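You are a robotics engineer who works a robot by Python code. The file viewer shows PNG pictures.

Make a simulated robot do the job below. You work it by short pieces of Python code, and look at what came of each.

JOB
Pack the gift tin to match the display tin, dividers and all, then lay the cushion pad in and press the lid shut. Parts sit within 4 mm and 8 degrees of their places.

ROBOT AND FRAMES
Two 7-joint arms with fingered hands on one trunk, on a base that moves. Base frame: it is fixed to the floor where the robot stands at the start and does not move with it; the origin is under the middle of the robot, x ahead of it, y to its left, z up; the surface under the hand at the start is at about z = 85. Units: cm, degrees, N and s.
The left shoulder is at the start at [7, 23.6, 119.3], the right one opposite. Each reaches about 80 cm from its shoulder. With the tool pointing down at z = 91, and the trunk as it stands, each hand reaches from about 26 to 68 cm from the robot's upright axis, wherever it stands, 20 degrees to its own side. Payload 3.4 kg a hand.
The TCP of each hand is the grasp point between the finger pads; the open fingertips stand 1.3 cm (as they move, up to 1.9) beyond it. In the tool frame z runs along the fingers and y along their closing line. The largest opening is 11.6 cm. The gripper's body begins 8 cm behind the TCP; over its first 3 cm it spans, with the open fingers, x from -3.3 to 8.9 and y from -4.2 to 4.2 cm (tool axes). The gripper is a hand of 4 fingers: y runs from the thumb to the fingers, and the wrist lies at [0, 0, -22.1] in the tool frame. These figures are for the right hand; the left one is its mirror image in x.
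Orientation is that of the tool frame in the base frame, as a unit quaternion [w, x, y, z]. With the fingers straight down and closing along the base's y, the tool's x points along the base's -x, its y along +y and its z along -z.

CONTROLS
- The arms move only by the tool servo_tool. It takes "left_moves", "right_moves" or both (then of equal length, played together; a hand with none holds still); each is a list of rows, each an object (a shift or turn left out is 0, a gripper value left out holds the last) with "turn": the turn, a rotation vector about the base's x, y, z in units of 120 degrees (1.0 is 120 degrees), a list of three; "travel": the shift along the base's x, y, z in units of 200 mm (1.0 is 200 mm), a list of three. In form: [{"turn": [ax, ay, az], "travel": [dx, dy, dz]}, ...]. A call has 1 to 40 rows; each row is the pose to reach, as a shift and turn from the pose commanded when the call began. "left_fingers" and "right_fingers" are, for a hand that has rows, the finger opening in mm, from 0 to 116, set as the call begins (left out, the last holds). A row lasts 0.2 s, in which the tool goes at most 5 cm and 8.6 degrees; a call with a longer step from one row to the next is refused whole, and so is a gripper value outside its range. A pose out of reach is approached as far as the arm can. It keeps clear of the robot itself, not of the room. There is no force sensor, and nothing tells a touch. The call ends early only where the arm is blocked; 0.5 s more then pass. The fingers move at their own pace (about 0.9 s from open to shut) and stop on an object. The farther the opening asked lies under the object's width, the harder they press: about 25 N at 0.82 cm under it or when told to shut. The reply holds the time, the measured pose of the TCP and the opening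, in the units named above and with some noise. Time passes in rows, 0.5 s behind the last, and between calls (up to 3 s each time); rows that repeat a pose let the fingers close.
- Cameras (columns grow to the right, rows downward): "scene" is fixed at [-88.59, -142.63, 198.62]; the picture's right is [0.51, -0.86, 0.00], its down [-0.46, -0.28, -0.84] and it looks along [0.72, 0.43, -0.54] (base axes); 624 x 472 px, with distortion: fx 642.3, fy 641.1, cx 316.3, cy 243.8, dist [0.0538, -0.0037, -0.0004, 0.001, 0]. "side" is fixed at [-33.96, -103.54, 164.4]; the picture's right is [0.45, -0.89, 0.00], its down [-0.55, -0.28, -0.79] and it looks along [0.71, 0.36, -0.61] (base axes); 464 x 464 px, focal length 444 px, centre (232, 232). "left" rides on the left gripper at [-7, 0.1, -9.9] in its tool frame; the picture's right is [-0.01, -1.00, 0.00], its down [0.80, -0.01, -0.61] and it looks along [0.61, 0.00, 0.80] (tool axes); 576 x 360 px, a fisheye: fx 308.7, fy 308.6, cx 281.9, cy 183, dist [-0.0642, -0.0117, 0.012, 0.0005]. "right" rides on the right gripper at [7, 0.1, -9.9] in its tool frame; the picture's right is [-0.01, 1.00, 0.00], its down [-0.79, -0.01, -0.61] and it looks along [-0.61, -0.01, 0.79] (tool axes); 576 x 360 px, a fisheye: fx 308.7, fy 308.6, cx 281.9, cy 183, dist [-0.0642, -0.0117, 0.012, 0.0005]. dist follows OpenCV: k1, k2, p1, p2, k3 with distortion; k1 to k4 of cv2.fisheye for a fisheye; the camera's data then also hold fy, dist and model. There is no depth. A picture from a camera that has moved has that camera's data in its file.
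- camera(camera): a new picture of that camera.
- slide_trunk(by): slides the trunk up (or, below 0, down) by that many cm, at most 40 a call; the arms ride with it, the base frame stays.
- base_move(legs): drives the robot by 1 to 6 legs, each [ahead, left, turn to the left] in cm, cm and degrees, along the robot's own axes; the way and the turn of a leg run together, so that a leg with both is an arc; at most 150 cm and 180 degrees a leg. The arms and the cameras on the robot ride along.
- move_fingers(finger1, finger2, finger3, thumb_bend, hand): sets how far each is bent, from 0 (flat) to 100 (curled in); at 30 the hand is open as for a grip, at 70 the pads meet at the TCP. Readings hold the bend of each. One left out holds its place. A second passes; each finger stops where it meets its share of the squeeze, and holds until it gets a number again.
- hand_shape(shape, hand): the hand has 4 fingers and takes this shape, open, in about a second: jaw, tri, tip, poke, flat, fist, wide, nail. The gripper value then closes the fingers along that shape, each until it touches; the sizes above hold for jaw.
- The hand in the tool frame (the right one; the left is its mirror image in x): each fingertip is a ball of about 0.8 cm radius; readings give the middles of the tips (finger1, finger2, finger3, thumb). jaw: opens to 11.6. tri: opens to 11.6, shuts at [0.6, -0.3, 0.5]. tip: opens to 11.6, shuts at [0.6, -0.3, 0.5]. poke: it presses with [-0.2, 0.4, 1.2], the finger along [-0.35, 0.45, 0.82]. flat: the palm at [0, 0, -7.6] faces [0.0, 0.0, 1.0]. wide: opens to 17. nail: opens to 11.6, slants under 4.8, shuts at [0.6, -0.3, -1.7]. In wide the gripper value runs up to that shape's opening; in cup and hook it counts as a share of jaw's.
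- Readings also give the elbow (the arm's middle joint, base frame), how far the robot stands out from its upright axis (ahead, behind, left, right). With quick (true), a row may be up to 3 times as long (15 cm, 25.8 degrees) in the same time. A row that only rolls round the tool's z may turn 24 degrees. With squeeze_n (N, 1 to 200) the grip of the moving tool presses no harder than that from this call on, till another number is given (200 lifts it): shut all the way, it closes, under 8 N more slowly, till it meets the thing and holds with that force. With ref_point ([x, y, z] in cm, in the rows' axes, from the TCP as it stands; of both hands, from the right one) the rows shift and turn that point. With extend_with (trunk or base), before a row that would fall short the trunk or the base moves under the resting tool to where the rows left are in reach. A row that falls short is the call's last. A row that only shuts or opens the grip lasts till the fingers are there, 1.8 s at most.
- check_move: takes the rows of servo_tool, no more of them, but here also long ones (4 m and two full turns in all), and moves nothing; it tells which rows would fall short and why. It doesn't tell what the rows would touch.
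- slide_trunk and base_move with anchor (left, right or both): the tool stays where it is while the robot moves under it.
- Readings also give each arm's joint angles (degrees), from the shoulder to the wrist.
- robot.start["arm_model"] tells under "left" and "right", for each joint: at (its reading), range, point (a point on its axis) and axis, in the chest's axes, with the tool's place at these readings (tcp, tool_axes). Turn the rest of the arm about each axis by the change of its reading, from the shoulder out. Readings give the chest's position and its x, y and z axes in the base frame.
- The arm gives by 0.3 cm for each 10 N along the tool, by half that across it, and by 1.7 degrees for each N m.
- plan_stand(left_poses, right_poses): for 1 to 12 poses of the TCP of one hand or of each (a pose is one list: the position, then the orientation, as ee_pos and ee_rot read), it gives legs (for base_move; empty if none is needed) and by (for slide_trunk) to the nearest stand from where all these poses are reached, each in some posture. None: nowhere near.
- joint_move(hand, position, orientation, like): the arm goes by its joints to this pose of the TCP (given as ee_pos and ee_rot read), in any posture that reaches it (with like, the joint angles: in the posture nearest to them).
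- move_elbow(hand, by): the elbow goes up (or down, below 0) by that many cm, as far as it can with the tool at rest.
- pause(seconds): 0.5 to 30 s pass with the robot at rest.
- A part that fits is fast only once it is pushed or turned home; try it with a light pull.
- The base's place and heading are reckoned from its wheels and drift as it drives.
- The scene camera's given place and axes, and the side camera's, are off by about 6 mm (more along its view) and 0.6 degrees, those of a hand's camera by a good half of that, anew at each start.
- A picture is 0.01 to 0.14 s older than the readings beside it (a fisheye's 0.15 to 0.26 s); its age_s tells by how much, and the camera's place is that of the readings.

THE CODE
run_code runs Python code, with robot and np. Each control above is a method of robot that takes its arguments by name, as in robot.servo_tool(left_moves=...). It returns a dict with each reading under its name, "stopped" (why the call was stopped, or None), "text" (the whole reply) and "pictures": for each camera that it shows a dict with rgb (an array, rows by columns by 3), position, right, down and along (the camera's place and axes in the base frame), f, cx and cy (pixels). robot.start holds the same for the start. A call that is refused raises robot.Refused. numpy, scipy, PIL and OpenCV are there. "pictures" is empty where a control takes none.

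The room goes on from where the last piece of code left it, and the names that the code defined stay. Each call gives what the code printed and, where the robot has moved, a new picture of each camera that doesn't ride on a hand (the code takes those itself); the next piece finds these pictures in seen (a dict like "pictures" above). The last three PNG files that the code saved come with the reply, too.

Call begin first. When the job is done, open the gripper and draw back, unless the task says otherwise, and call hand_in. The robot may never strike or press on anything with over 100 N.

Request:
begin()

```text
The code runs in /workdir/runs/start0.
t: 0.0
left_ee_pos: [45.42, -3.42, 116.02]
left_ee_rot: [0.0, 0.0, 1.0, 0.0]
left_opening: 11.6
left_shape: jaw
left_bend: [30.0, 30.0, 30.0, 30.0]
left_fingertips: [[-1.94, 6.49, 0.45], [1.95, 6.51, 0.44], [1.91, -6.55, 0.45], [-1.96, -6.6, 0.47]]
left_joint angles: [108.3, 4.3, -78.6, 70.7, -76.4, 107.5, -19.6]
left_elbow: [33.21, 22.85, 128.53]
right_ee_pos: [29.64, -28.55, 118.44]
right_ee_rot: [-0.001, 0.0, 1.0, 0.001]
right_opening: 11.6
right_shape: jaw
right_bend: [30.0, 30.0, 30.0, 30.0]
right_fingertips: [[1.86, 6.7, 0.5], [-1.94, 6.65, 0.54], [-1.91, -6.65, 0.45], [1.96, -6.57, 0.47]]
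right_joint angles: [20.9, 133.4, 10.6, 126.3, -37.0, 90.2, 122.1]
right_elbow: [2.69, -43.16, 138.33]
trunk travel left (down, up): [-70.0, 24.0]
robot x, y, heading: [-0.15, -0.0, -0.0]
stands out: [55.0, 26.3, 29.6, 51.0]
chest position: [0.28, -0.14, 119.34]
chest axes: [[1.0, 0.0, -0.0021], [0.0, 1.0, 0.0012], [0.0021, -0.0012, 1.0]]
at 0 s; pictures: scene, side
```

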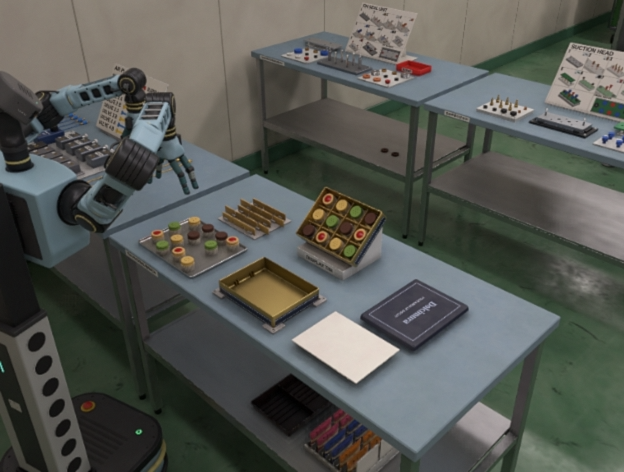

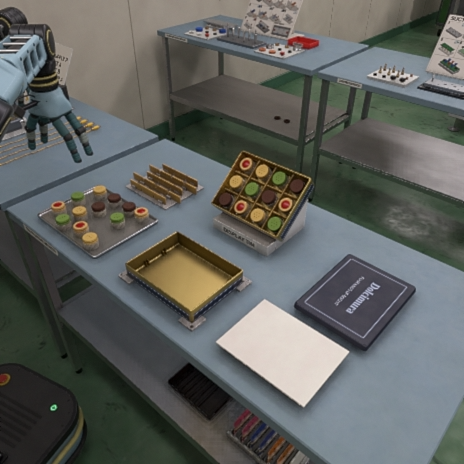

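```python
import numpy as np, cv2
from PIL import Image
print(robot.start.keys())
for k,v in robot.start['pictures'].items():
    print(k,{a:(b if a!='rgb' else b.shape) for a,b in v.items()})
print(robot.start['arm_model'])
def save(img,name,s=1,box=None):
    im=Image.fromarray(img)
    if box: im=im.crop(box)
    if s!=1: im=im.resize((int(im.width*s),int(im.height*s)),Image.BICUBIC)
    im.save(name)
r=robot.camera(camera='left'); print(r['text']); 
L=r['pictures']['left']
print({a:(b if a!='rgb' else b.shape) for a,b in L.items()})
r=robot.camera(camera='right'); R=r['pictures']['right']
save(L['rgb'],'l.png',2); save(R['rgb'],'r.png',2)
save(robot.start['pictures']['side']['rgb'],'s.png',3,(20,130,430,420))
```

```text
dict_keys(['stopped', 'text', 't', 'left_ee_pos', 'left_ee_rot', 'left_opening', 'left_shape', 'left_bend', 'left_fingertips', 'left_joint angles', 'left_elbow', 'right_ee_pos', 'right_ee_rot', 'right_opening', 'right_shape', 'right_bend', 'right_fingertips', 'right_joint angles', 'right_elbow', 'trunk travel left (down, up)', 'robot x, y, heading', 'stands out', 'chest position', 'chest axes', 'pictures', 'arm_model'])
scene {'position': array([ -88.59, -142.63,  198.62]), 'right': array([ 0.5124, -0.8587,  0.    ]), 'down': array([-0.4635, -0.2766, -0.8418]), 'along': array([ 0.7229,  0.4314, -0.5397]), 'f': 642.3, 'cx': 316.3, 'cy': 243.8, 'fy': 641.1, 'dist': array([ 0.0538, -0.0037, -0.0004,  0.001 ,  0.    ]), 'model': 'radial', 'age_s': 0.017, 'rgb': (472, 624, 3)}
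right {'position': array([ 22.68, -28.51, 128.23]), 'right': array([9.8e-03, 1.0e+00, 5.0e-04]), 'down': array([ 0.7951, -0.0081,  0.6064]), 'along': array([ 0.6063, -0.0056, -0.7952]), 'f': 308.7, 'cx': 281.9, 'cy': 183.0, 'fy': 308.6, 'dist': array([-0.0642, -0.0117,  0.012 ,  0.0005]), 'model': 'fisheye', 'age_s': 0.207, 'rgb': (360, 576, 3)}
left {'position': array([ 52.43,  -3.47, 125.85]), 'right': array([ 7.6e-03, -1.0e+00,  6.0e-04]), 'down': array([-0.7949, -0.0056,  0.6066]), 'along': array([-0.6066, -0.0051, -0.795 ]), 'f': 308.7, 'cx': 281.9, 'cy': 183.0, 'fy': 308.6, 'dist': array([-0.0642, -0.0117,  0.012 ,  0.0005]), 'model': 'fisheye', 'age_s': 0.222, 'rgb': (360, 576, 3)}
side {'position': array([ -33.96, -103.54,  164.4 ]), 'right': array([ 0.4501, -0.893 ,  0.    ]), 'down': array([-0.5459, -0.2752, -0.7913]), 'along': array([ 0.7066,  0.3562, -0.6114]), 'f': 444.3, 'cx': 232.0, 'cy': 232.0, 'age_s': 0.028, 'rgb': (464, 464, 3)}
{'left': {'at': [108.25, 4.27, -78.65, 70.73, -76.36, 107.49, -19.61], 'range': [[-66.0, 170.0], [-23.0, 147.0], [-147.0, 147.0], [2.0, 144.0], [-164.0, 164.0], [-115.0, 115.0], [-172.0, 172.0]], 'point': [[6.75, 17.07, 0.0], [6.75, 23.76, -0.01], [14.52, 24.37, 2.57], [32.66, 23.0, 9.19], [38.31, 15.4, 12.79], [44.9, -3.13, 19.04], [44.91, -3.14, 13.54]], 'axis': [[0.0, -1.0, 0.0012], [-0.3152, 0.0012, 0.949], [-0.9464, -0.0748, -0.3142], [0.3229, -0.1975, -0.9256], [-0.3191, 0.898, -0.3029], [0.942, 0.3355, 0.0024], [-0.0031, 0.0016, 1.0]], 'slides': [False, False, False, False, False, False, False], 'tcp': [44.97, -3.16, -3.1], 'tool_axes': [[-1.0, 0.0, -0.0031], [0.0, 1.0, -0.0016], [0.0031, -0.0016, -1.0]]}, 'right': {'at': [20.9, 133.39, 10.61, 126.3, -37.03, 90.15, 122.14], 'range': [[-66.0, 170.0], [-23.0, 147.0], [-147.0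, 147.0], [2.0, 144.0], [-164.0, 164.0], [-115.0, 115.0], [-172.0, 172.0]], 'point': [[6.75, -16.77, 0.04], [6.75, -23.46, 0.05], [4.73, -29.42, 5.32], [2.51, -42.95, 18.98], [11.64, -39.25, 21.32], [29.11, -28.26, 21.41], [29.13, -28.27, 15.91]], 'axis': [[0.0, -1.0, 0.0012], [-0.9335, -0.0004, -0.3587], [-0.2464, -0.7259, 0.6421], [-0.428, 0.6759, 0.5999], [0.8467, 0.5321, 0.0045], [-0.5321, 0.8467, -0.0029], [0.0031, -0.0015, -1.0]], 'slides': [False, False, False, False, False, False, False], 'tcp': [29.18, -28.3, -0.73], 'tool_axes': [[-1.0, -0.0001, -0.0031], [-0.0001, 1.0, -0.0015], [0.0031, -0.0015, -1.0]]}}
taken
{'position': array([ 52.43,  -3.47, 125.85]), 'right': array([ 7.6e-03, -1.0e+00,  6.0e-04]), 'down': array([-0.7949, -0.0056,  0.6066]), 'along': array([-0.6066, -0.0051, -0.795 ]), 'f': 308.7, 'cx': 281.9, 'cy': 183.0, 'fy': 308.6, 'dist': array([-0.0642, -0.0117,  0.012 ,  0.0005]), 'model': 'fisheye', 'age_s': 0.222, 'rgb': (360, 576, 3)}
at 0 s; pictures: l.png, r.png, s.png
```

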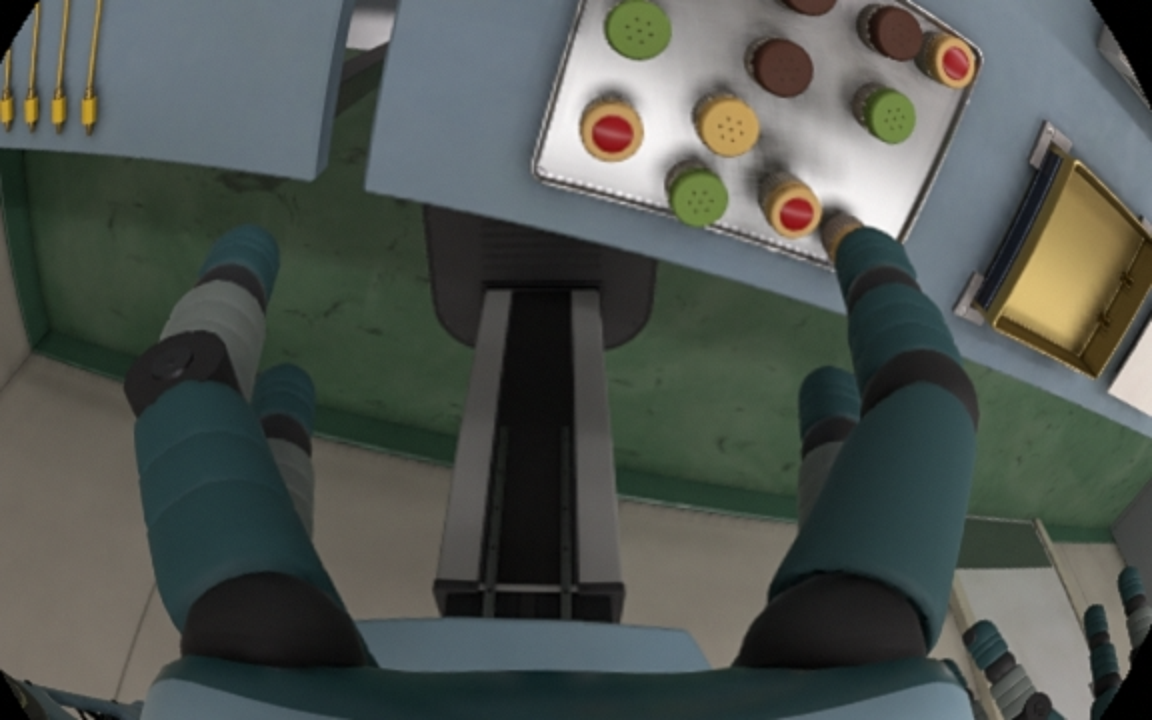

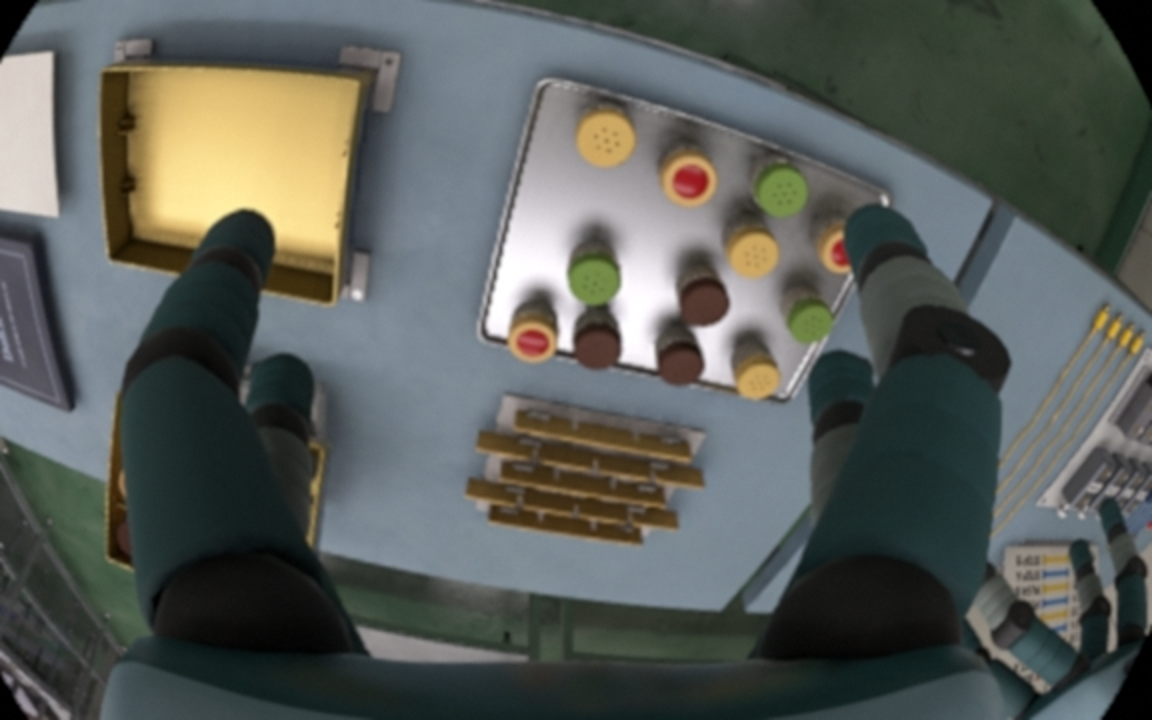

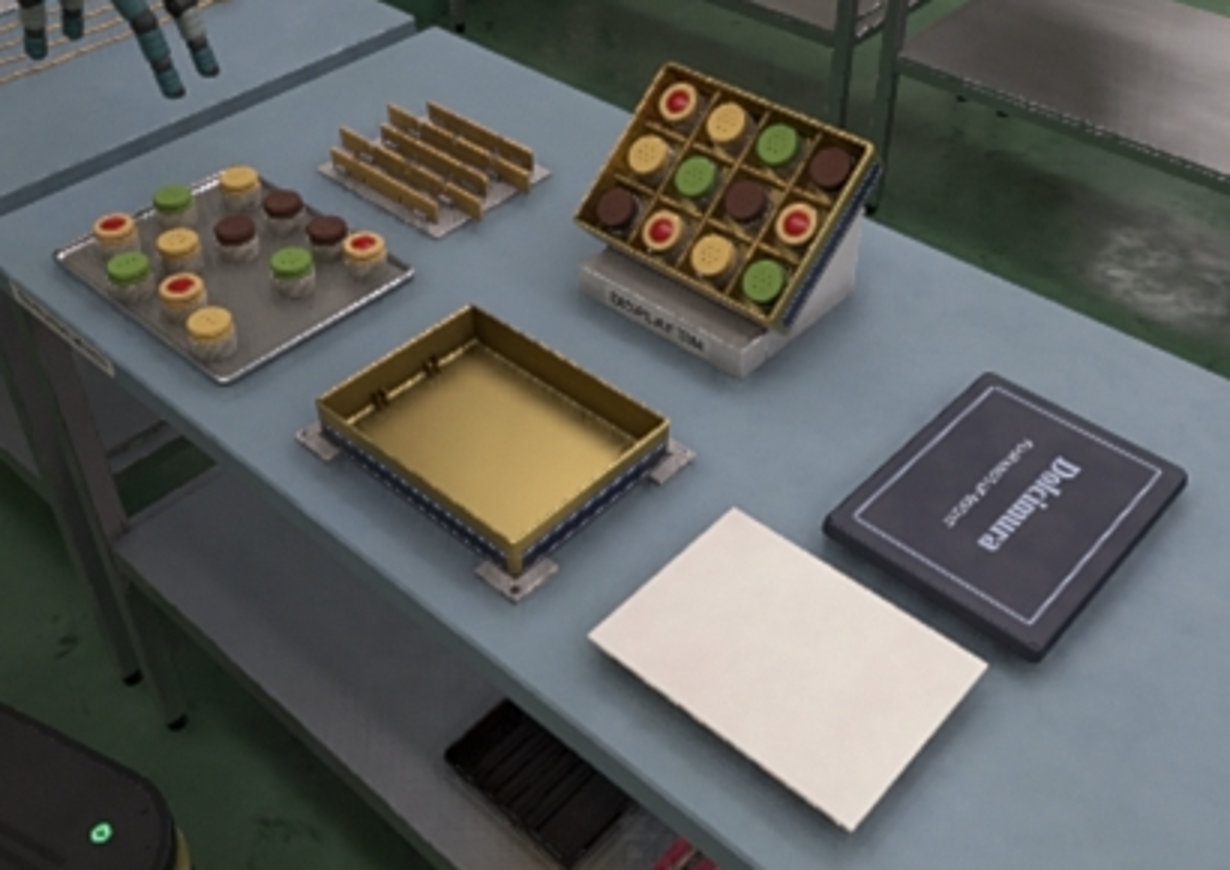

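```python
import pickle, os
from scipy.spatial.transform import Rotation as Rot
from PIL import ImageDraw
def axes(c): return np.array([c['right'],c['down'],c['along']],float)
def project(c,P):
    P=np.asarray(P,float); sh=P.shape[:-1]; P=P.reshape(-1,3)
    q=(P-np.asarray(c['position']))@axes(c).T
    m=c.get('model'); fx=c['f']; fy=c.get('fy',fx)
    if m=='fisheye':
        r=np.hypot(q[:,0],q[:,1]); th=np.arctan2(r,q[:,2]); k=c['dist']
        td=th*(1+k[0]*th**2+k[1]*th**4+k[2]*th**6+k[3]*th**8)
        s=td/np.maximum(r,1e-9); u=q[:,0]*s; v=q[:,1]*s
    else:
        x=q[:,0]/q[:,2]; y=q[:,1]/q[:,2]
        if m=='radial':
            k1,k2,p1,p2,k3=c['dist']; r2=x*x+y*y; d=1+k1*r2+k2*r2*r2+k3*r2**3
            u=x*d+2*p1*x*y+p2*(r2+2*x*x); v=y*d+p1*(r2+2*y*y)+2*p2*x*y
        else: u,v=x,y
    return np.stack([u*fx+c['cx'],v*fy+c['cy']],-1).reshape(sh+(2,))
def ray(c,uv):
    uv=np.asarray(uv,float).reshape(-1,2)
    m=c.get('model'); fx=c['f']; fy=c.get('fy',fx)
    x=(uv[:,0]-c['cx'])/fx; y=(uv[:,1]-c['cy'])/fy
    if m=='fisheye':
        td=np.hypot(x,y); th=td.copy(); k=c['dist']
        for _ in range(30):
            f=th*(1+k[0]*th**2+k[1]*th**4+k[2]*th**6+k[3]*th**8)-td
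            df=1+3*k[0]*th**2+5*k[1]*th**4+7*k[2]*th**6+9*k[3]*th**8
            th-=f/df
        s=np.sin(th)/np.maximum(td,1e-9); d=np.stack([x*s,y*s,np.cos(th)],-1)
    else:
        if m=='radial':
            K=np.array([[fx,0,c['cx']],[0,fy,c['cy']],[0,0,1]])
            n=cv2.undistortPoints(uv.reshape(-1,1,2),K,np.array(c['dist'])).reshape(-1,2); x,y=n[:,0],n[:,1]
        d=np.stack([x,y,np.ones_like(x)],-1)
    d=d@axes(c); return d/np.linalg.norm(d,axis=1,keepdims=True)
def onz(c,uv,z):
    d=ray(c,uv); p=np.asarray(c['position']); t=(z-p[2])/d[:,2]
    return (p+d*t[:,None]).squeeze()
def tri(obs):
    A=np.zeros((3,3)); b=np.zeros(3)
    for c,uv in obs:
        d=ray(c,uv)[0]; M=np.eye(3)-np.outer(d,d); A+=M; b+=M@np.asarray(c['position'])
    p=np.linalg.solve(A,b)
    return p,[np.round(project(c,p)-np.array(uv),1) for c,uv in obs]
def ortho(c,z,xr,yr,s=20,grid=5,name=None):
    # picture: up = +x, left = +y
    xs=np.arange(xr[1],xr[0],-1/s); ys=np.arange(yr[1],yr[0],-1/s)
    X,Y=np.meshgrid(xs,ys,indexing='ij'); P=np.stack([X,Y,np.full_like(X,z)],-1)
    uv=project(c,P).astype(np.float32)
    im=cv2.remap(c['rgb'],uv[...,0],uv[...,1],cv2.INTER_CUBIC)
    im=Image.fromarray(im); d=ImageDraw.Draw(im,'RGBA')
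    if grid:
        for x in np.arange(np.ceil(xr[0]/grid)*grid,xr[1],grid):
            d.line([(0,(xr[1]-x)*s),(im.width,(xr[1]-x)*s)],fill=(255,255,255,60)); d.text((2,(xr[1]-x)*s),f'{x:g}',fill=(255,255,0,255))
        for y in np.arange(np.ceil(yr[0]/grid)*grid,yr[1],grid):
            d.line([((yr[1]-y)*s,0),((yr[1]-y)*s,im.height)],fill=(255,255,255,60)); d.text(((yr[1]-y)*s+2,2),f'{y:g}',fill=(255,255,0,255))
    if name: im.save(name)
    return im
S0=robot.start['pictures']['side']; C0=robot.start['pictures']['scene']
ortho(S0,85,(15,95),(-125,15),10,5,'a.png')
ortho(R,85,(15,85),(-80,15),14,5,'b.png')
ortho(C0,85,(15,95),(-125,15),10,5,'c.png')
```

```text
at 0 s; pictures: a.png, b.png, c.png
```

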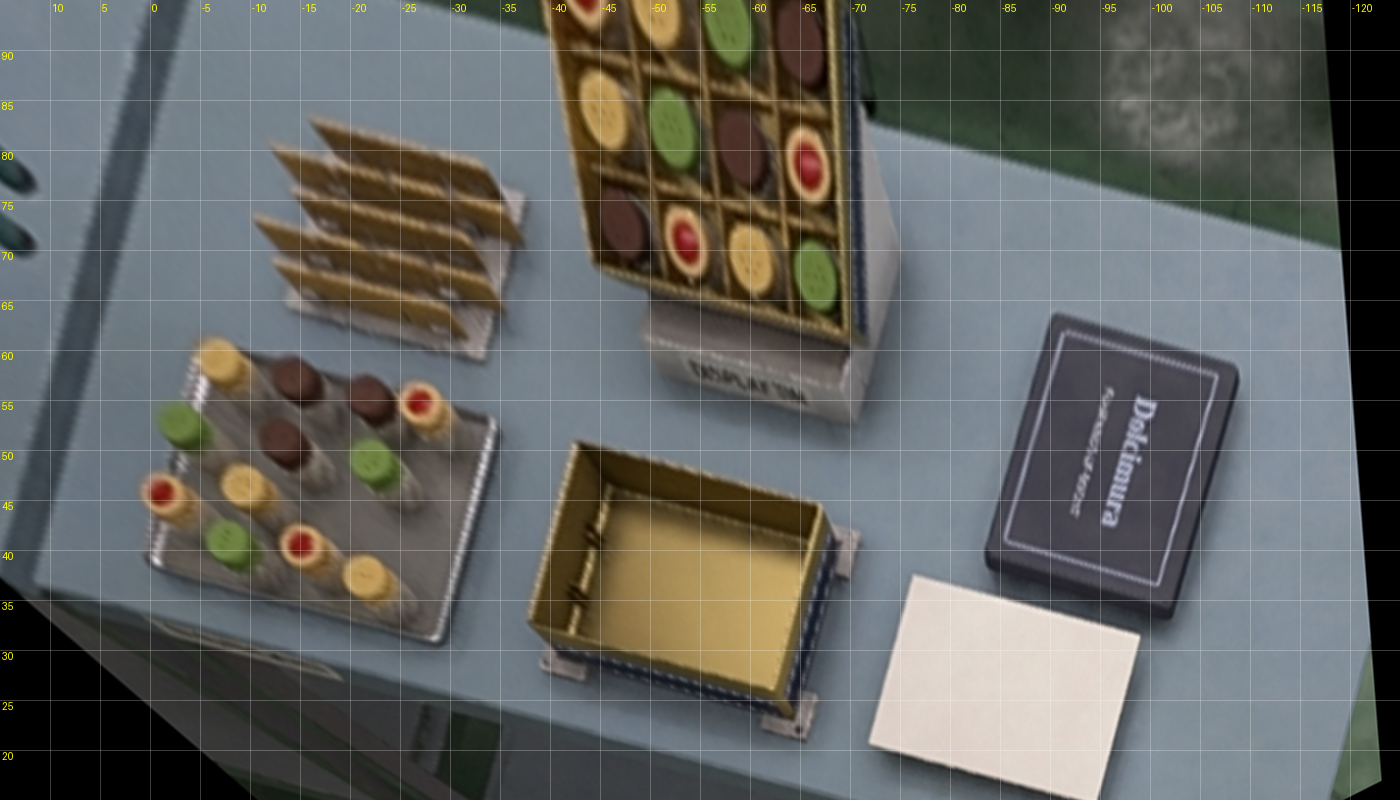

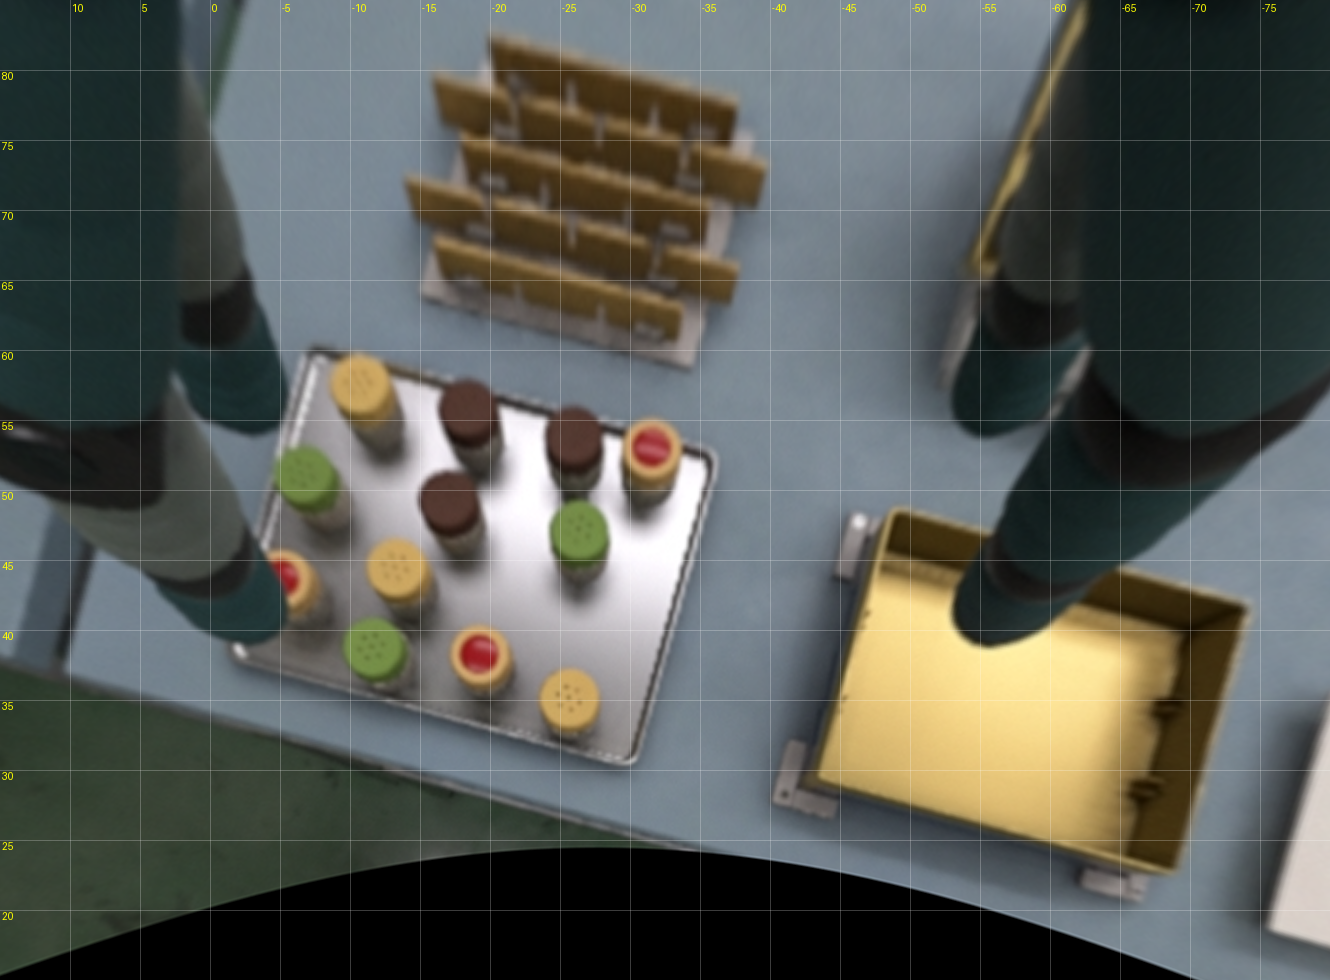

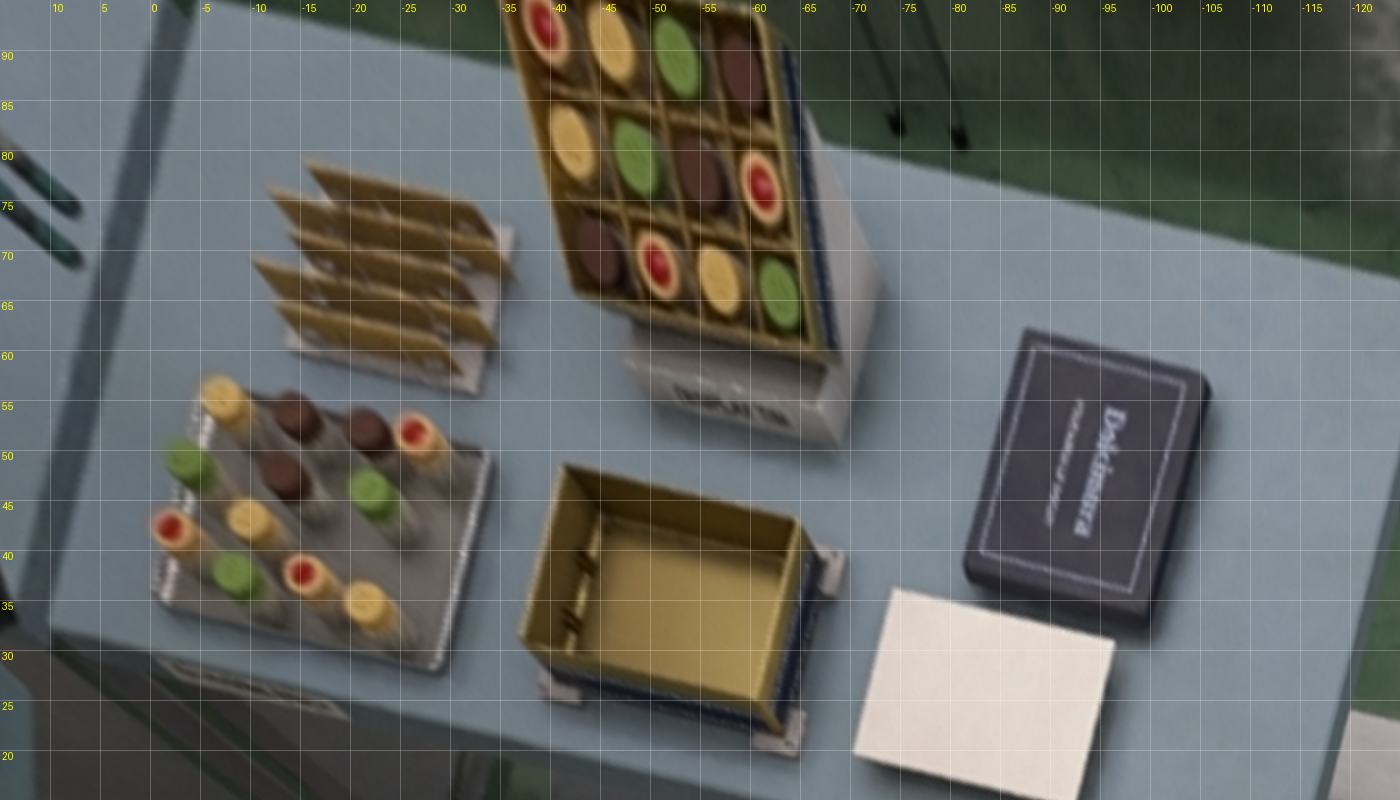

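```python
save(C0['rgb'],'a.png',4,(0,220,300,472))
save(S0['rgb'],'b.png',4,(0,200,300,464))
print(tri([(C0,(139,432)),(S0,(53,408))]))
print(tri([(C0,(88,406)),(S0,(3,380))]))
```

```text
(array([15.81667312, -5.81101277, 15.43752194]), [array([-0.1, -0.1]), array([0.1, 0. ])])
(array([16.62228637, 21.5894932 , 13.22434842]), [array([-0.2, -0.2]), array([0.2, 0.1])])
at 0 s; pictures: a.png, b.png
```

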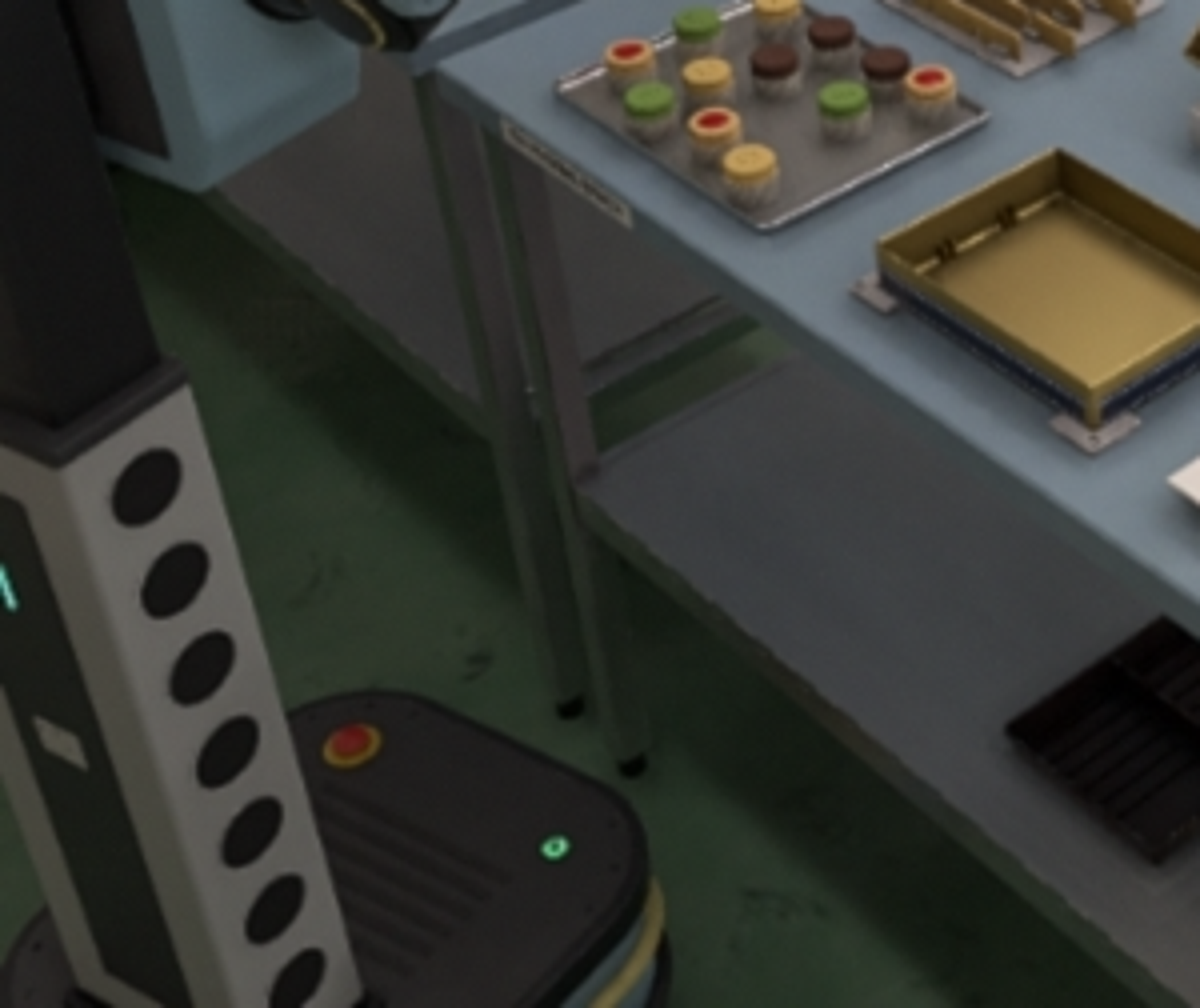

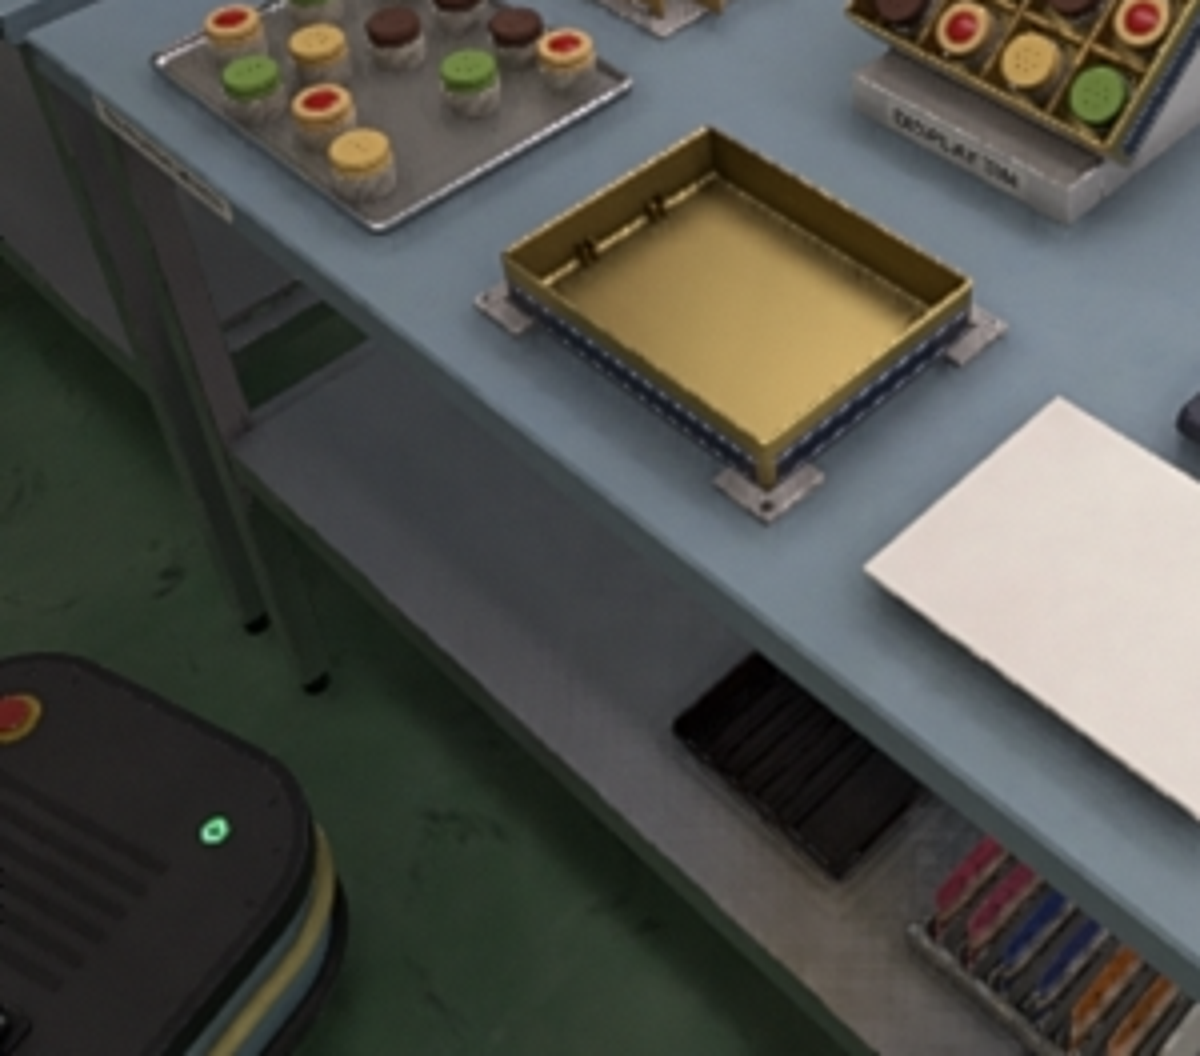

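```python
print('foot',onz(C0,(158,412),0),onz(S0,(79,371.5),0))
for z in (30,35,40,45): print(z,'shelf',onz(C0,(145,341),z),onz(S0,(58.5,312),z))
for z in (15,20,25,30): print(z,'led',onz(C0,(139,432),z),onz(C0,(88,406),z),'front',onz(C0,(130,406),z),onz(L,(272,103),z))
print('chest low front',[onz(C0,(90,241),z) for z in (90,95,100,105)])
def Tq(yaw): # tool down, yaw about z
    q=(Rot.from_euler('z',yaw,degrees=True)*Rot.from_quat([0,1,0,0])).as_quat(); return [q[3],q[0],q[1],q[2]]
print(robot.plan_stand(left_poses=[[72,-28,89]+Tq(-14),[35,-55,89]+Tq(-14),[35,-55,89]+Tq(-104),[45,-6,89]+Tq(-14)]))
```

```text
foot [36.04431824  6.40625791  0.        ] [38.73327263  6.83919201  0.        ]
30 shelf [42.09628099 13.58119022 30.        ] [43.1524132  13.29712078 30.        ]
35 shelf [38.22110957  8.94914211 35.        ] [40.28364783  8.9505017  35.        ]
40 shelf [34.34593815  4.31709401 40.        ] [37.41488246  4.60388262 40.        ]
45 shelf [30.47076673 -0.31495409 45.        ] [34.54611709  0.25726355 45.        ]
15 led [16.06794682 -5.51640187 15.        ] [15.60397941 19.91827012 15.        ] front [23.54073889  6.30774556 15.        ] [ 6.66578118 -0.06736814 15.        ]
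20 led [13.21809531 -9.25002561 20.        ] [12.7667618  15.49205647 20.        ] front [20.48740214  2.25214852 20.        ] [ 8.73002199 -0.22084725 20.        ]
25 led [ 10.3682438  -12.98364935  25.        ] [ 9.92954419 11.06584282 25.        ] front [17.43406539 -1.80344851 25.        ] [10.79426281 -0.37432636 25.        ]
30 led [  7.51839229 -16.71727309  30.        ] [ 7.09232659  6.63962917 30.        ] front [14.38072864 -5.85904555 30.        ] [12.85850362 -0.52780547 30.        ]
chest low front [array([21.90609847,  5.98441893, 90.        ]), array([16.81973784, -0.8566057 , 95.        ]), array([ 11.7333772 ,  -7.69763032, 100.        ]), array([  6.64701656, -14.53865494, 105.        ])]
{'stopped': None, 'text': 'legs: [[15.0, -45.0, 0.0], [0.0, 0.0, -15.0]]\nby: 0.0', 'legs': [[15.0, -45.0, 0.0], [0.0, 0.0, -15.0]], 'by': 0.0, 'pictures': {}}
at 0 s; pictures: scene, side
```

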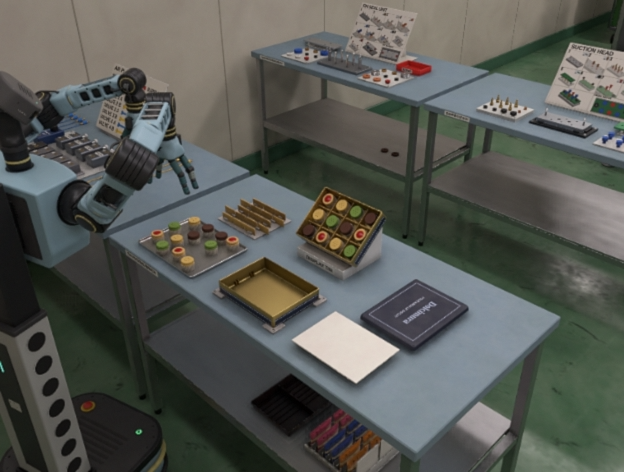

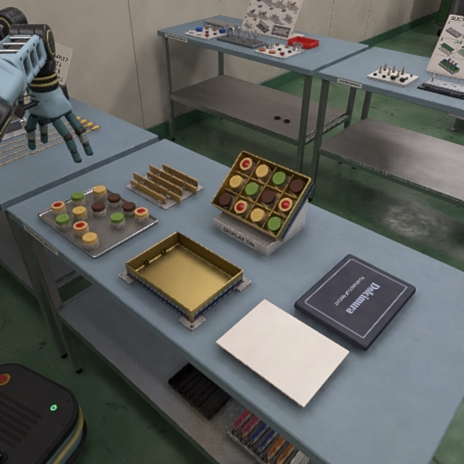

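```python
r=robot.base_move(legs=[[0,0,-15],[0,-38,0],[10,0,0]])
print(r['text'])
```

```text
t: 5.2
left_ee_pos: [43.35, -53.17, 116.02]
left_ee_rot: [-0.001, 0.126, 0.992, 0.001]
left_opening: 11.6
left_shape: jaw
left_bend: [30.0, 30.0, 30.0, 30.0]
left_fingertips: [[-1.94, 6.49, 0.45], [1.95, 6.51, 0.44], [1.91, -6.55, 0.45], [-1.96, -6.6, 0.47]]
left_joint angles: [108.3, 4.2, -78.7, 70.5, -76.4, 107.6, -19.7]
left_elbow: [37.9, -24.66, 128.34]
right_ee_pos: [21.89, -73.56, 118.44]
right_ee_rot: [-0.001, 0.126, 0.992, 0.001]
right_opening: 11.6
right_shape: jaw
right_bend: [30.0, 30.0, 30.0, 30.0]
right_fingertips: [[1.86, 6.7, 0.5], [-1.94, 6.65, 0.54], [-1.91, -6.65, 0.45], [1.96, -6.57, 0.47]]
right_joint angles: [20.8, 133.4, 10.6, 126.2, -37.0, 90.2, 122.1]
right_elbow: [-7.62, -80.95, 138.09]
trunk travel left (down, up): [-70.0, 24.0]
robot x, y, heading: [0.57, -38.32, -14.5]
stands out: [55.1, 26.3, 29.5, 51.0]
chest position: [0.34, -38.73, 119.38]
chest axes: [[0.9683, -0.2498, -0.0022], [0.2498, 0.9683, 0.0013], [0.0018, -0.0018, 1.0]]
at 5 s; pictures: scene, side
```

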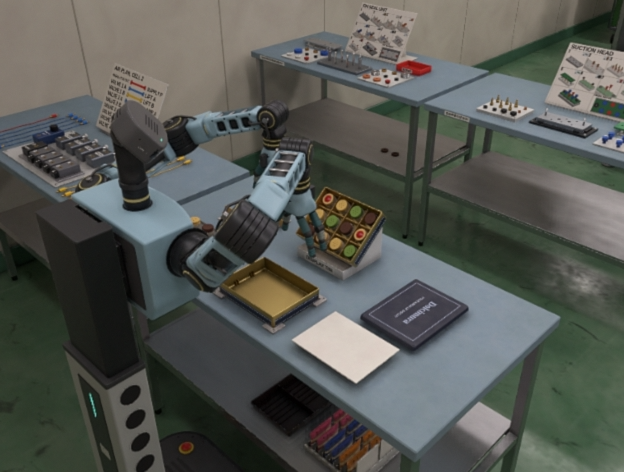

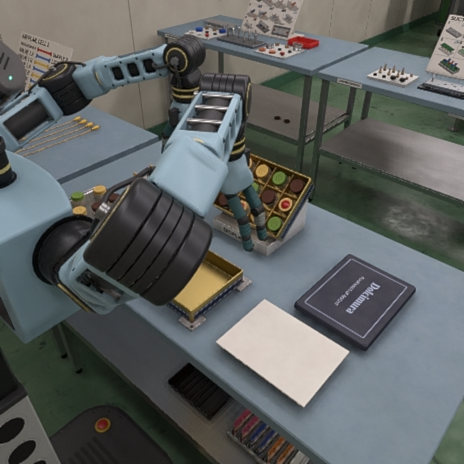

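```python
W=Rot.from_euler('z',-15,degrees=True); Wi=W.inv()   # base = W * table
def q2R(q): return Rot.from_quat([q[1],q[2],q[3],q[0]])
def R2q(Rr): q=Rr.as_quat(); return [float(q[3]),float(q[0]),float(q[1]),float(q[2])]
DOWN=Rot.from_quat([0,1,0,0])
def Rz(a): return Rot.from_euler('z',a,degrees=True)
def Rx(a): return Rot.from_euler('x',a,degrees=True)
def Ry(a): return Rot.from_euler('y',a,degrees=True)
def D(yaw): return Rz(yaw)*DOWN
def camT(c):
    c=dict(c)
    for k in ('position','right','down','along'): c[k]=Wi.apply(np.array(c[k],float))
    return c
last=r
def meas(h,rr=None):
    rr=rr or last
    return Wi.apply(np.array(rr[h+'_ee_pos'],float)), Wi*q2R(rr[h+'_ee_rot'])
cmd={h:meas(h) for h in ('left','right')}
def show(h):
    p,Rr=meas(h); e=(Rr*cmd[h][1].inv()).as_rotvec(degrees=True)
    print(h,'pos',np.round(p,2),'err',np.round(p-cmd[h][0],2),'rot err',np.round(e,2),'open',last[h+'_opening'],'j',last[h+'_joint angles'],'elbow',np.round(Wi.apply(last[h+'_elbow']),1),'stop',last['stopped'])
def mkrows(h,wps,step=3.0,astep=7.0,n=None):
    p0,R0=cmd[h]; rows=[]; pa,Ra=p0,R0; poses=[]
    for pb,Rb in wps:
        pb=np.array(pb,float); Rb=Ra if Rb is None else Rb
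        rv=(Rb*Ra.inv()).as_rotvec()
        k=n or max(1,int(np.ceil(max(np.linalg.norm(pb-pa)/step,np.degrees(np.linalg.norm(rv))/astep)-1e-6)))
        for i in range(1,k+1):
            poses.append((pa+(pb-pa)*i/k, Rot.from_rotvec(rv*i/k)*Ra))
        pa,Ra=pb,Rb
    return poses
def torows(h,poses):
    p0,R0=cmd[h]
    return [{'travel':[float(a) for a in W.apply(p-p0)/20],'turn':[float(a) for a in W.apply((Rr*R0.inv()).as_rotvec(degrees=True))/120]} for p,Rr in poses]
def play(h,poses,fingers=None,squeeze=None,quiet=False,**kw):
    global last
    while poses:
        chunk=poses[:20]; poses=poses[20:]
        a={h+'_moves':torows(h,chunk)}
        if fingers is not None: a[h+'_fingers']=fingers; fingers=None
        if squeeze is not None: a['squeeze_n']=squeeze
        last=robot.servo_tool(**a,**kw)
        cmd[h]=chunk[-1]
        p,Rr=meas(h)
        if last['stopped'] or np.linalg.norm(p-cmd[h][0])>1.0:
            print('!!',last['text'][:600]); show(h); raise RuntimeError('stopped or short')
    if not quiet: show(h)
    return last
def go(h,pos=None,Rr=None,step=3.0,astep=7.0,hold=0,**kw):
    pos=cmd[h][0] if pos is None else pos
    poses=mkrows(h,[(pos,Rr)],step,astep); poses+= [poses[-1]]*hold
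    return play(h,poses,**kw)
def rel(h,d,**kw): return go(h,cmd[h][0]+np.array(d,float),**kw)
def chk(h,wps):
    poses=mkrows(h,wps,step=10,astep=30)
    return robot.check_move(**{h+'_moves':torows(h,poses)})['text']
shots=[]
def snap(h,name=None,s=2,wait=0.5):
    global last
    if wait: last=robot.pause(seconds=wait)
    rr=robot.camera(camera=h); c=camT(rr['pictures'][h])
    if h in('left','right'):
        c['tcp']=meas(h); c['cmd']=cmd[h]; c['hand']=h; c['tips']=np.array(last[h+'_fingertips'])
    shots.append(c); c['id']=len(shots)-1
    if name: save(c['rgb'],name,s)
    return c
ST=camT(S0); CT=camT(C0); RT=camT(R); LT=camT(L)
show('left'); show('right')
a=snap('left','l.png'); b=snap('right','r.png')
print(robot.camera(camera='left').keys())
ortho(RT,85,(28,90),(-65,15),16,5,'b.png')
```

```text
left pos [ 55.63 -40.14 116.02] err [0. 0. 0.] rot err [0. 0. 0.] open 11.6 j [108.3, 4.2, -78.7, 70.5, -76.4, 107.6, -19.7] elbow [ 43.  -14.  128.3] stop None
right pos [ 40.18 -65.39 118.44] err [0. 0. 0.] rot err [0. 0. 0.] open 11.6 j [20.8, 133.4, 10.6, 126.2, -37.0, 90.2, 122.1] elbow [ 13.6 -80.2 138.1] stop None
dict_keys(['stopped', 'text', 'taken', 'pictures'])
at 6 s; pictures: scene, side, l.png, r.png, b.png
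```

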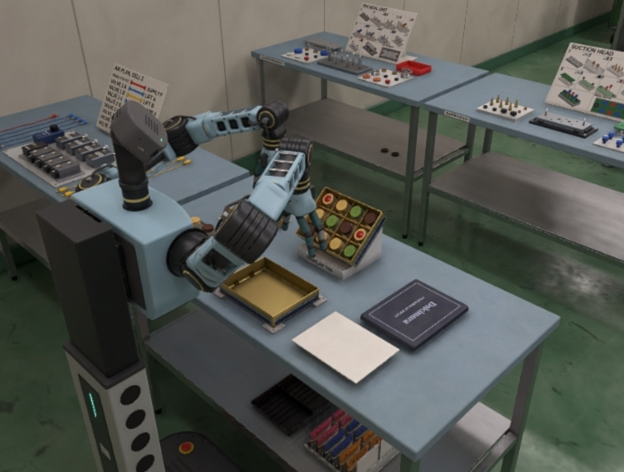

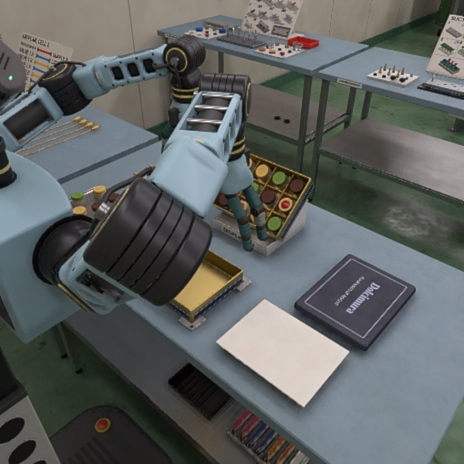

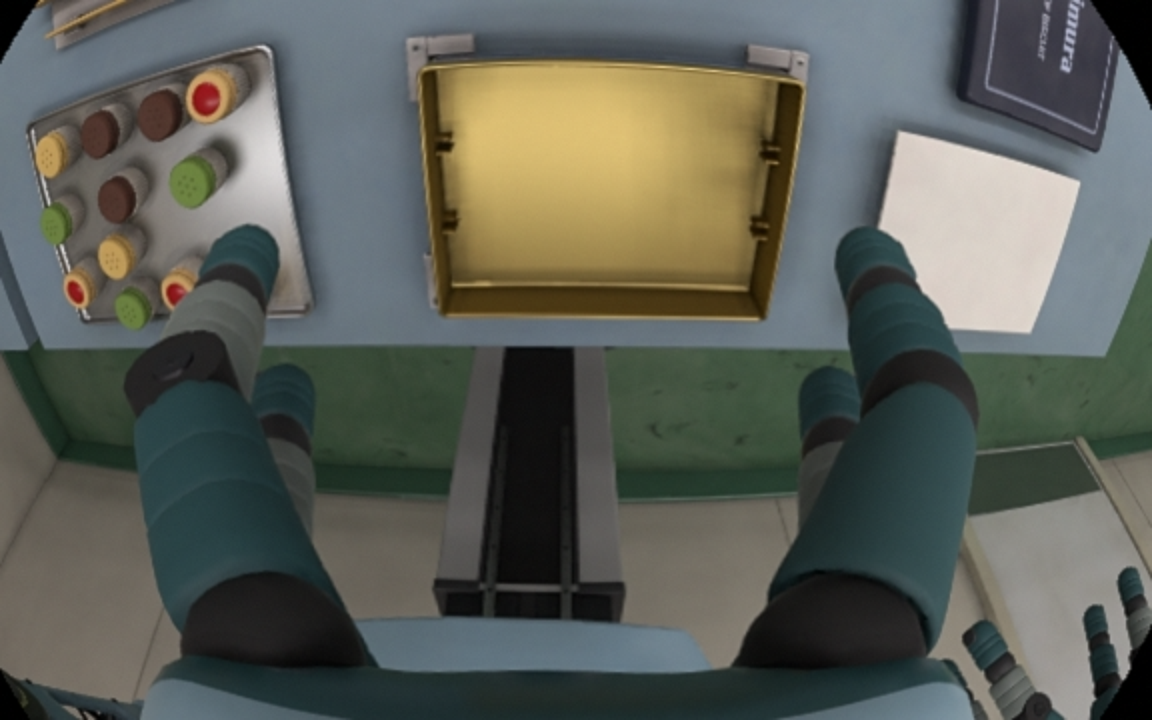

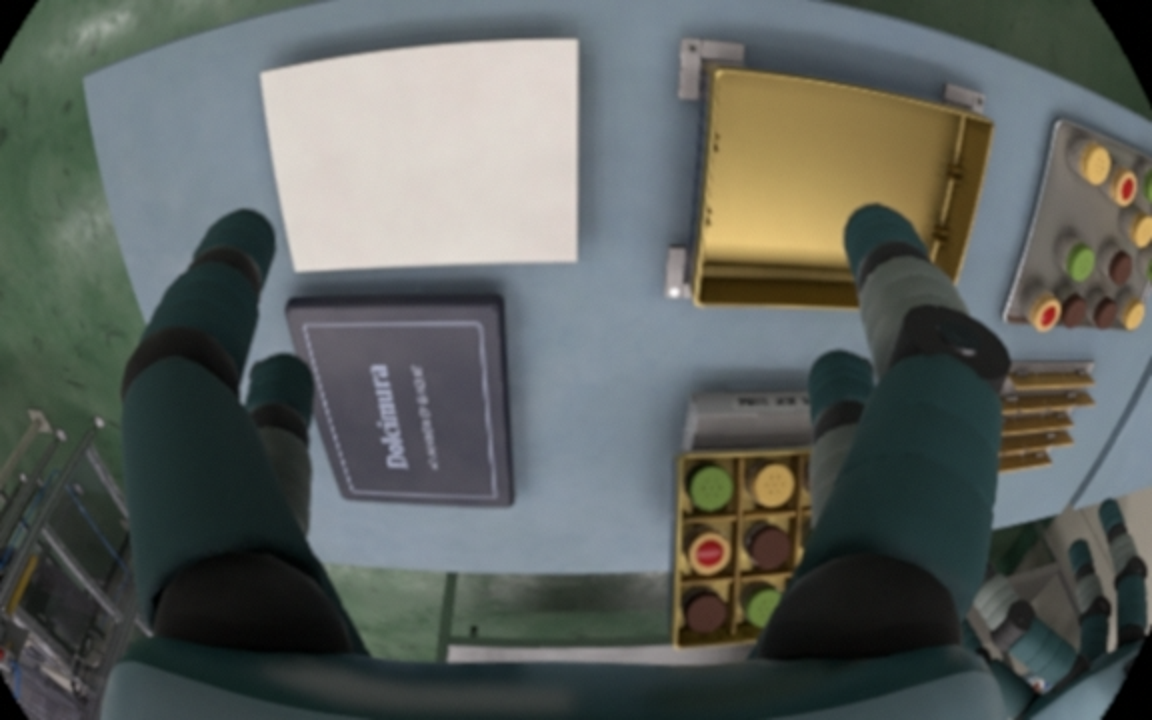

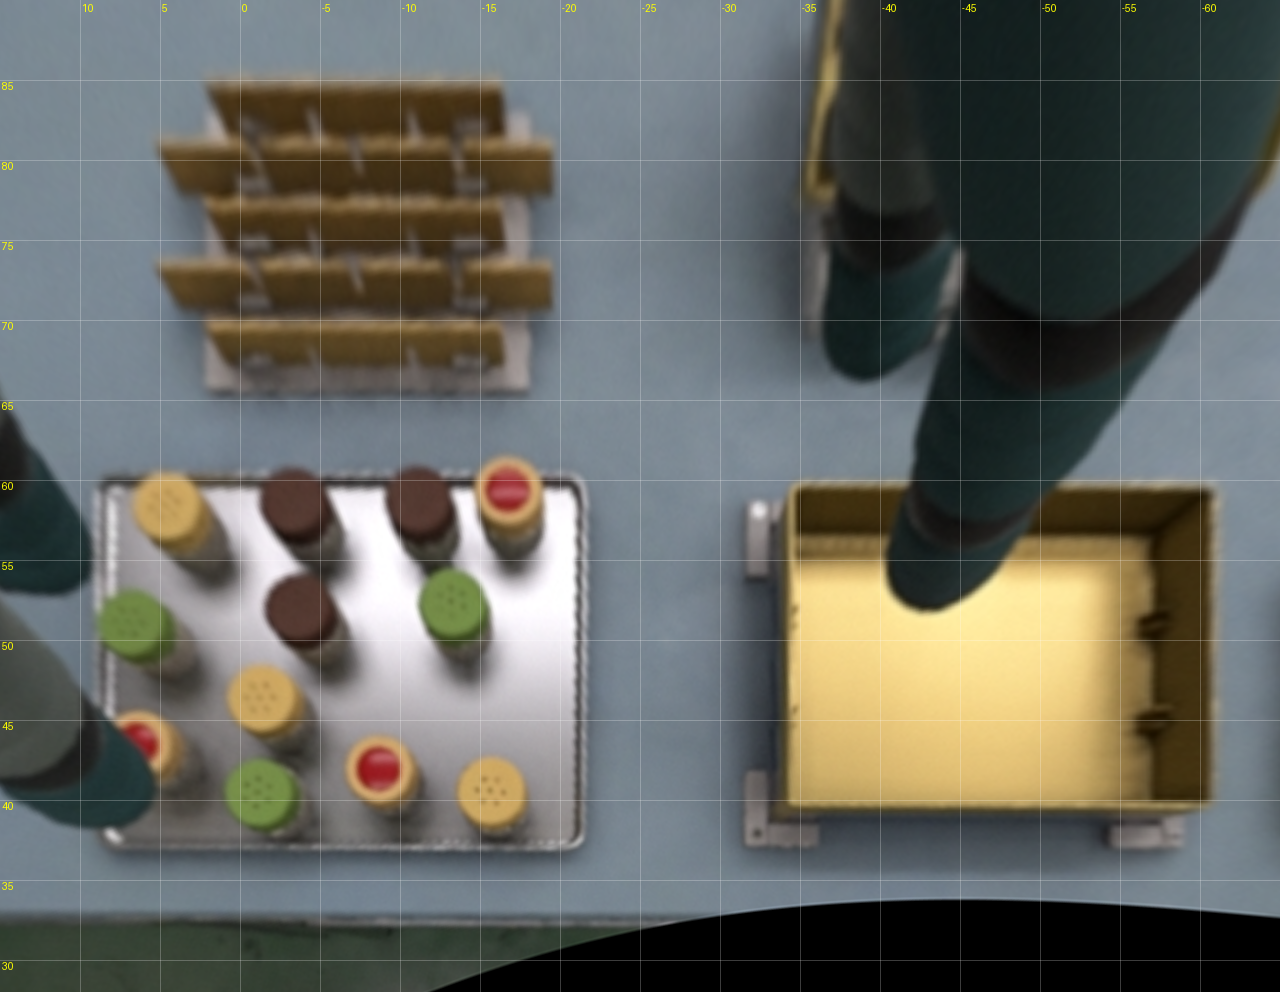

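```python
for yaw in (90,-90,0):
    print(yaw, chk('left',[([55,-10,110],D(yaw)),([81,-6,100],None),([81,-6,88],None),([81,-6,100],None),([47,-45,100],None),([42,-53,88],None),([42,-53,100],None),([41,5,100],None),([41,5,88],None)]))
```

```text
90 left hand would fall short: row 7, 8, 9, 10, 11, 12 (row 7: the arm is stretched; short by 7.1 cm and 0.0 degrees; another posture of the arm reaches the last pose; with extend_with the robot looks for a place from which the rows are in reach)
left fingertips at the last pose, as now bent (base frame): [[34.9, -2.0, 87.6], [33.9, -5.7, 87.6], [46.7, -9.1, 87.6], [47.7, -5.5, 87.6]]
-90 left hand would fall short: row 7, 8, 9, 10, 11, 12 (row 7: joint 7 at its end (1 is at the shoulder); short by 7.9 cm and 0.0 degrees; another posture of the arm reaches the last pose; with extend_with the robot looks for a place from which the rows are in reach)
left fingertips at the last pose, as now bent (base frame): [[46.7, -9.1, 87.6], [47.7, -5.5, 87.6], [34.9, -2.0, 87.6], [33.9, -5.7, 87.6]]
0 left hand would fall short: row 7, 8, 9, 10, 11, 12 (row 7: the arm is stretched; short by 7.1 cm and 0.0 degrees; another posture of the arm reaches the last pose; with extend_with the robot looks for a place from which the rows are in reach)
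left fingertips at the last pose, as now bent (base frame): [[44.4, 0.3, 87.6], [40.7, 1.3, 87.6], [37.3, -11.5, 87.6], [40.9, -12.5, 87.6]]
at 6 s; pictures: scene, side
```

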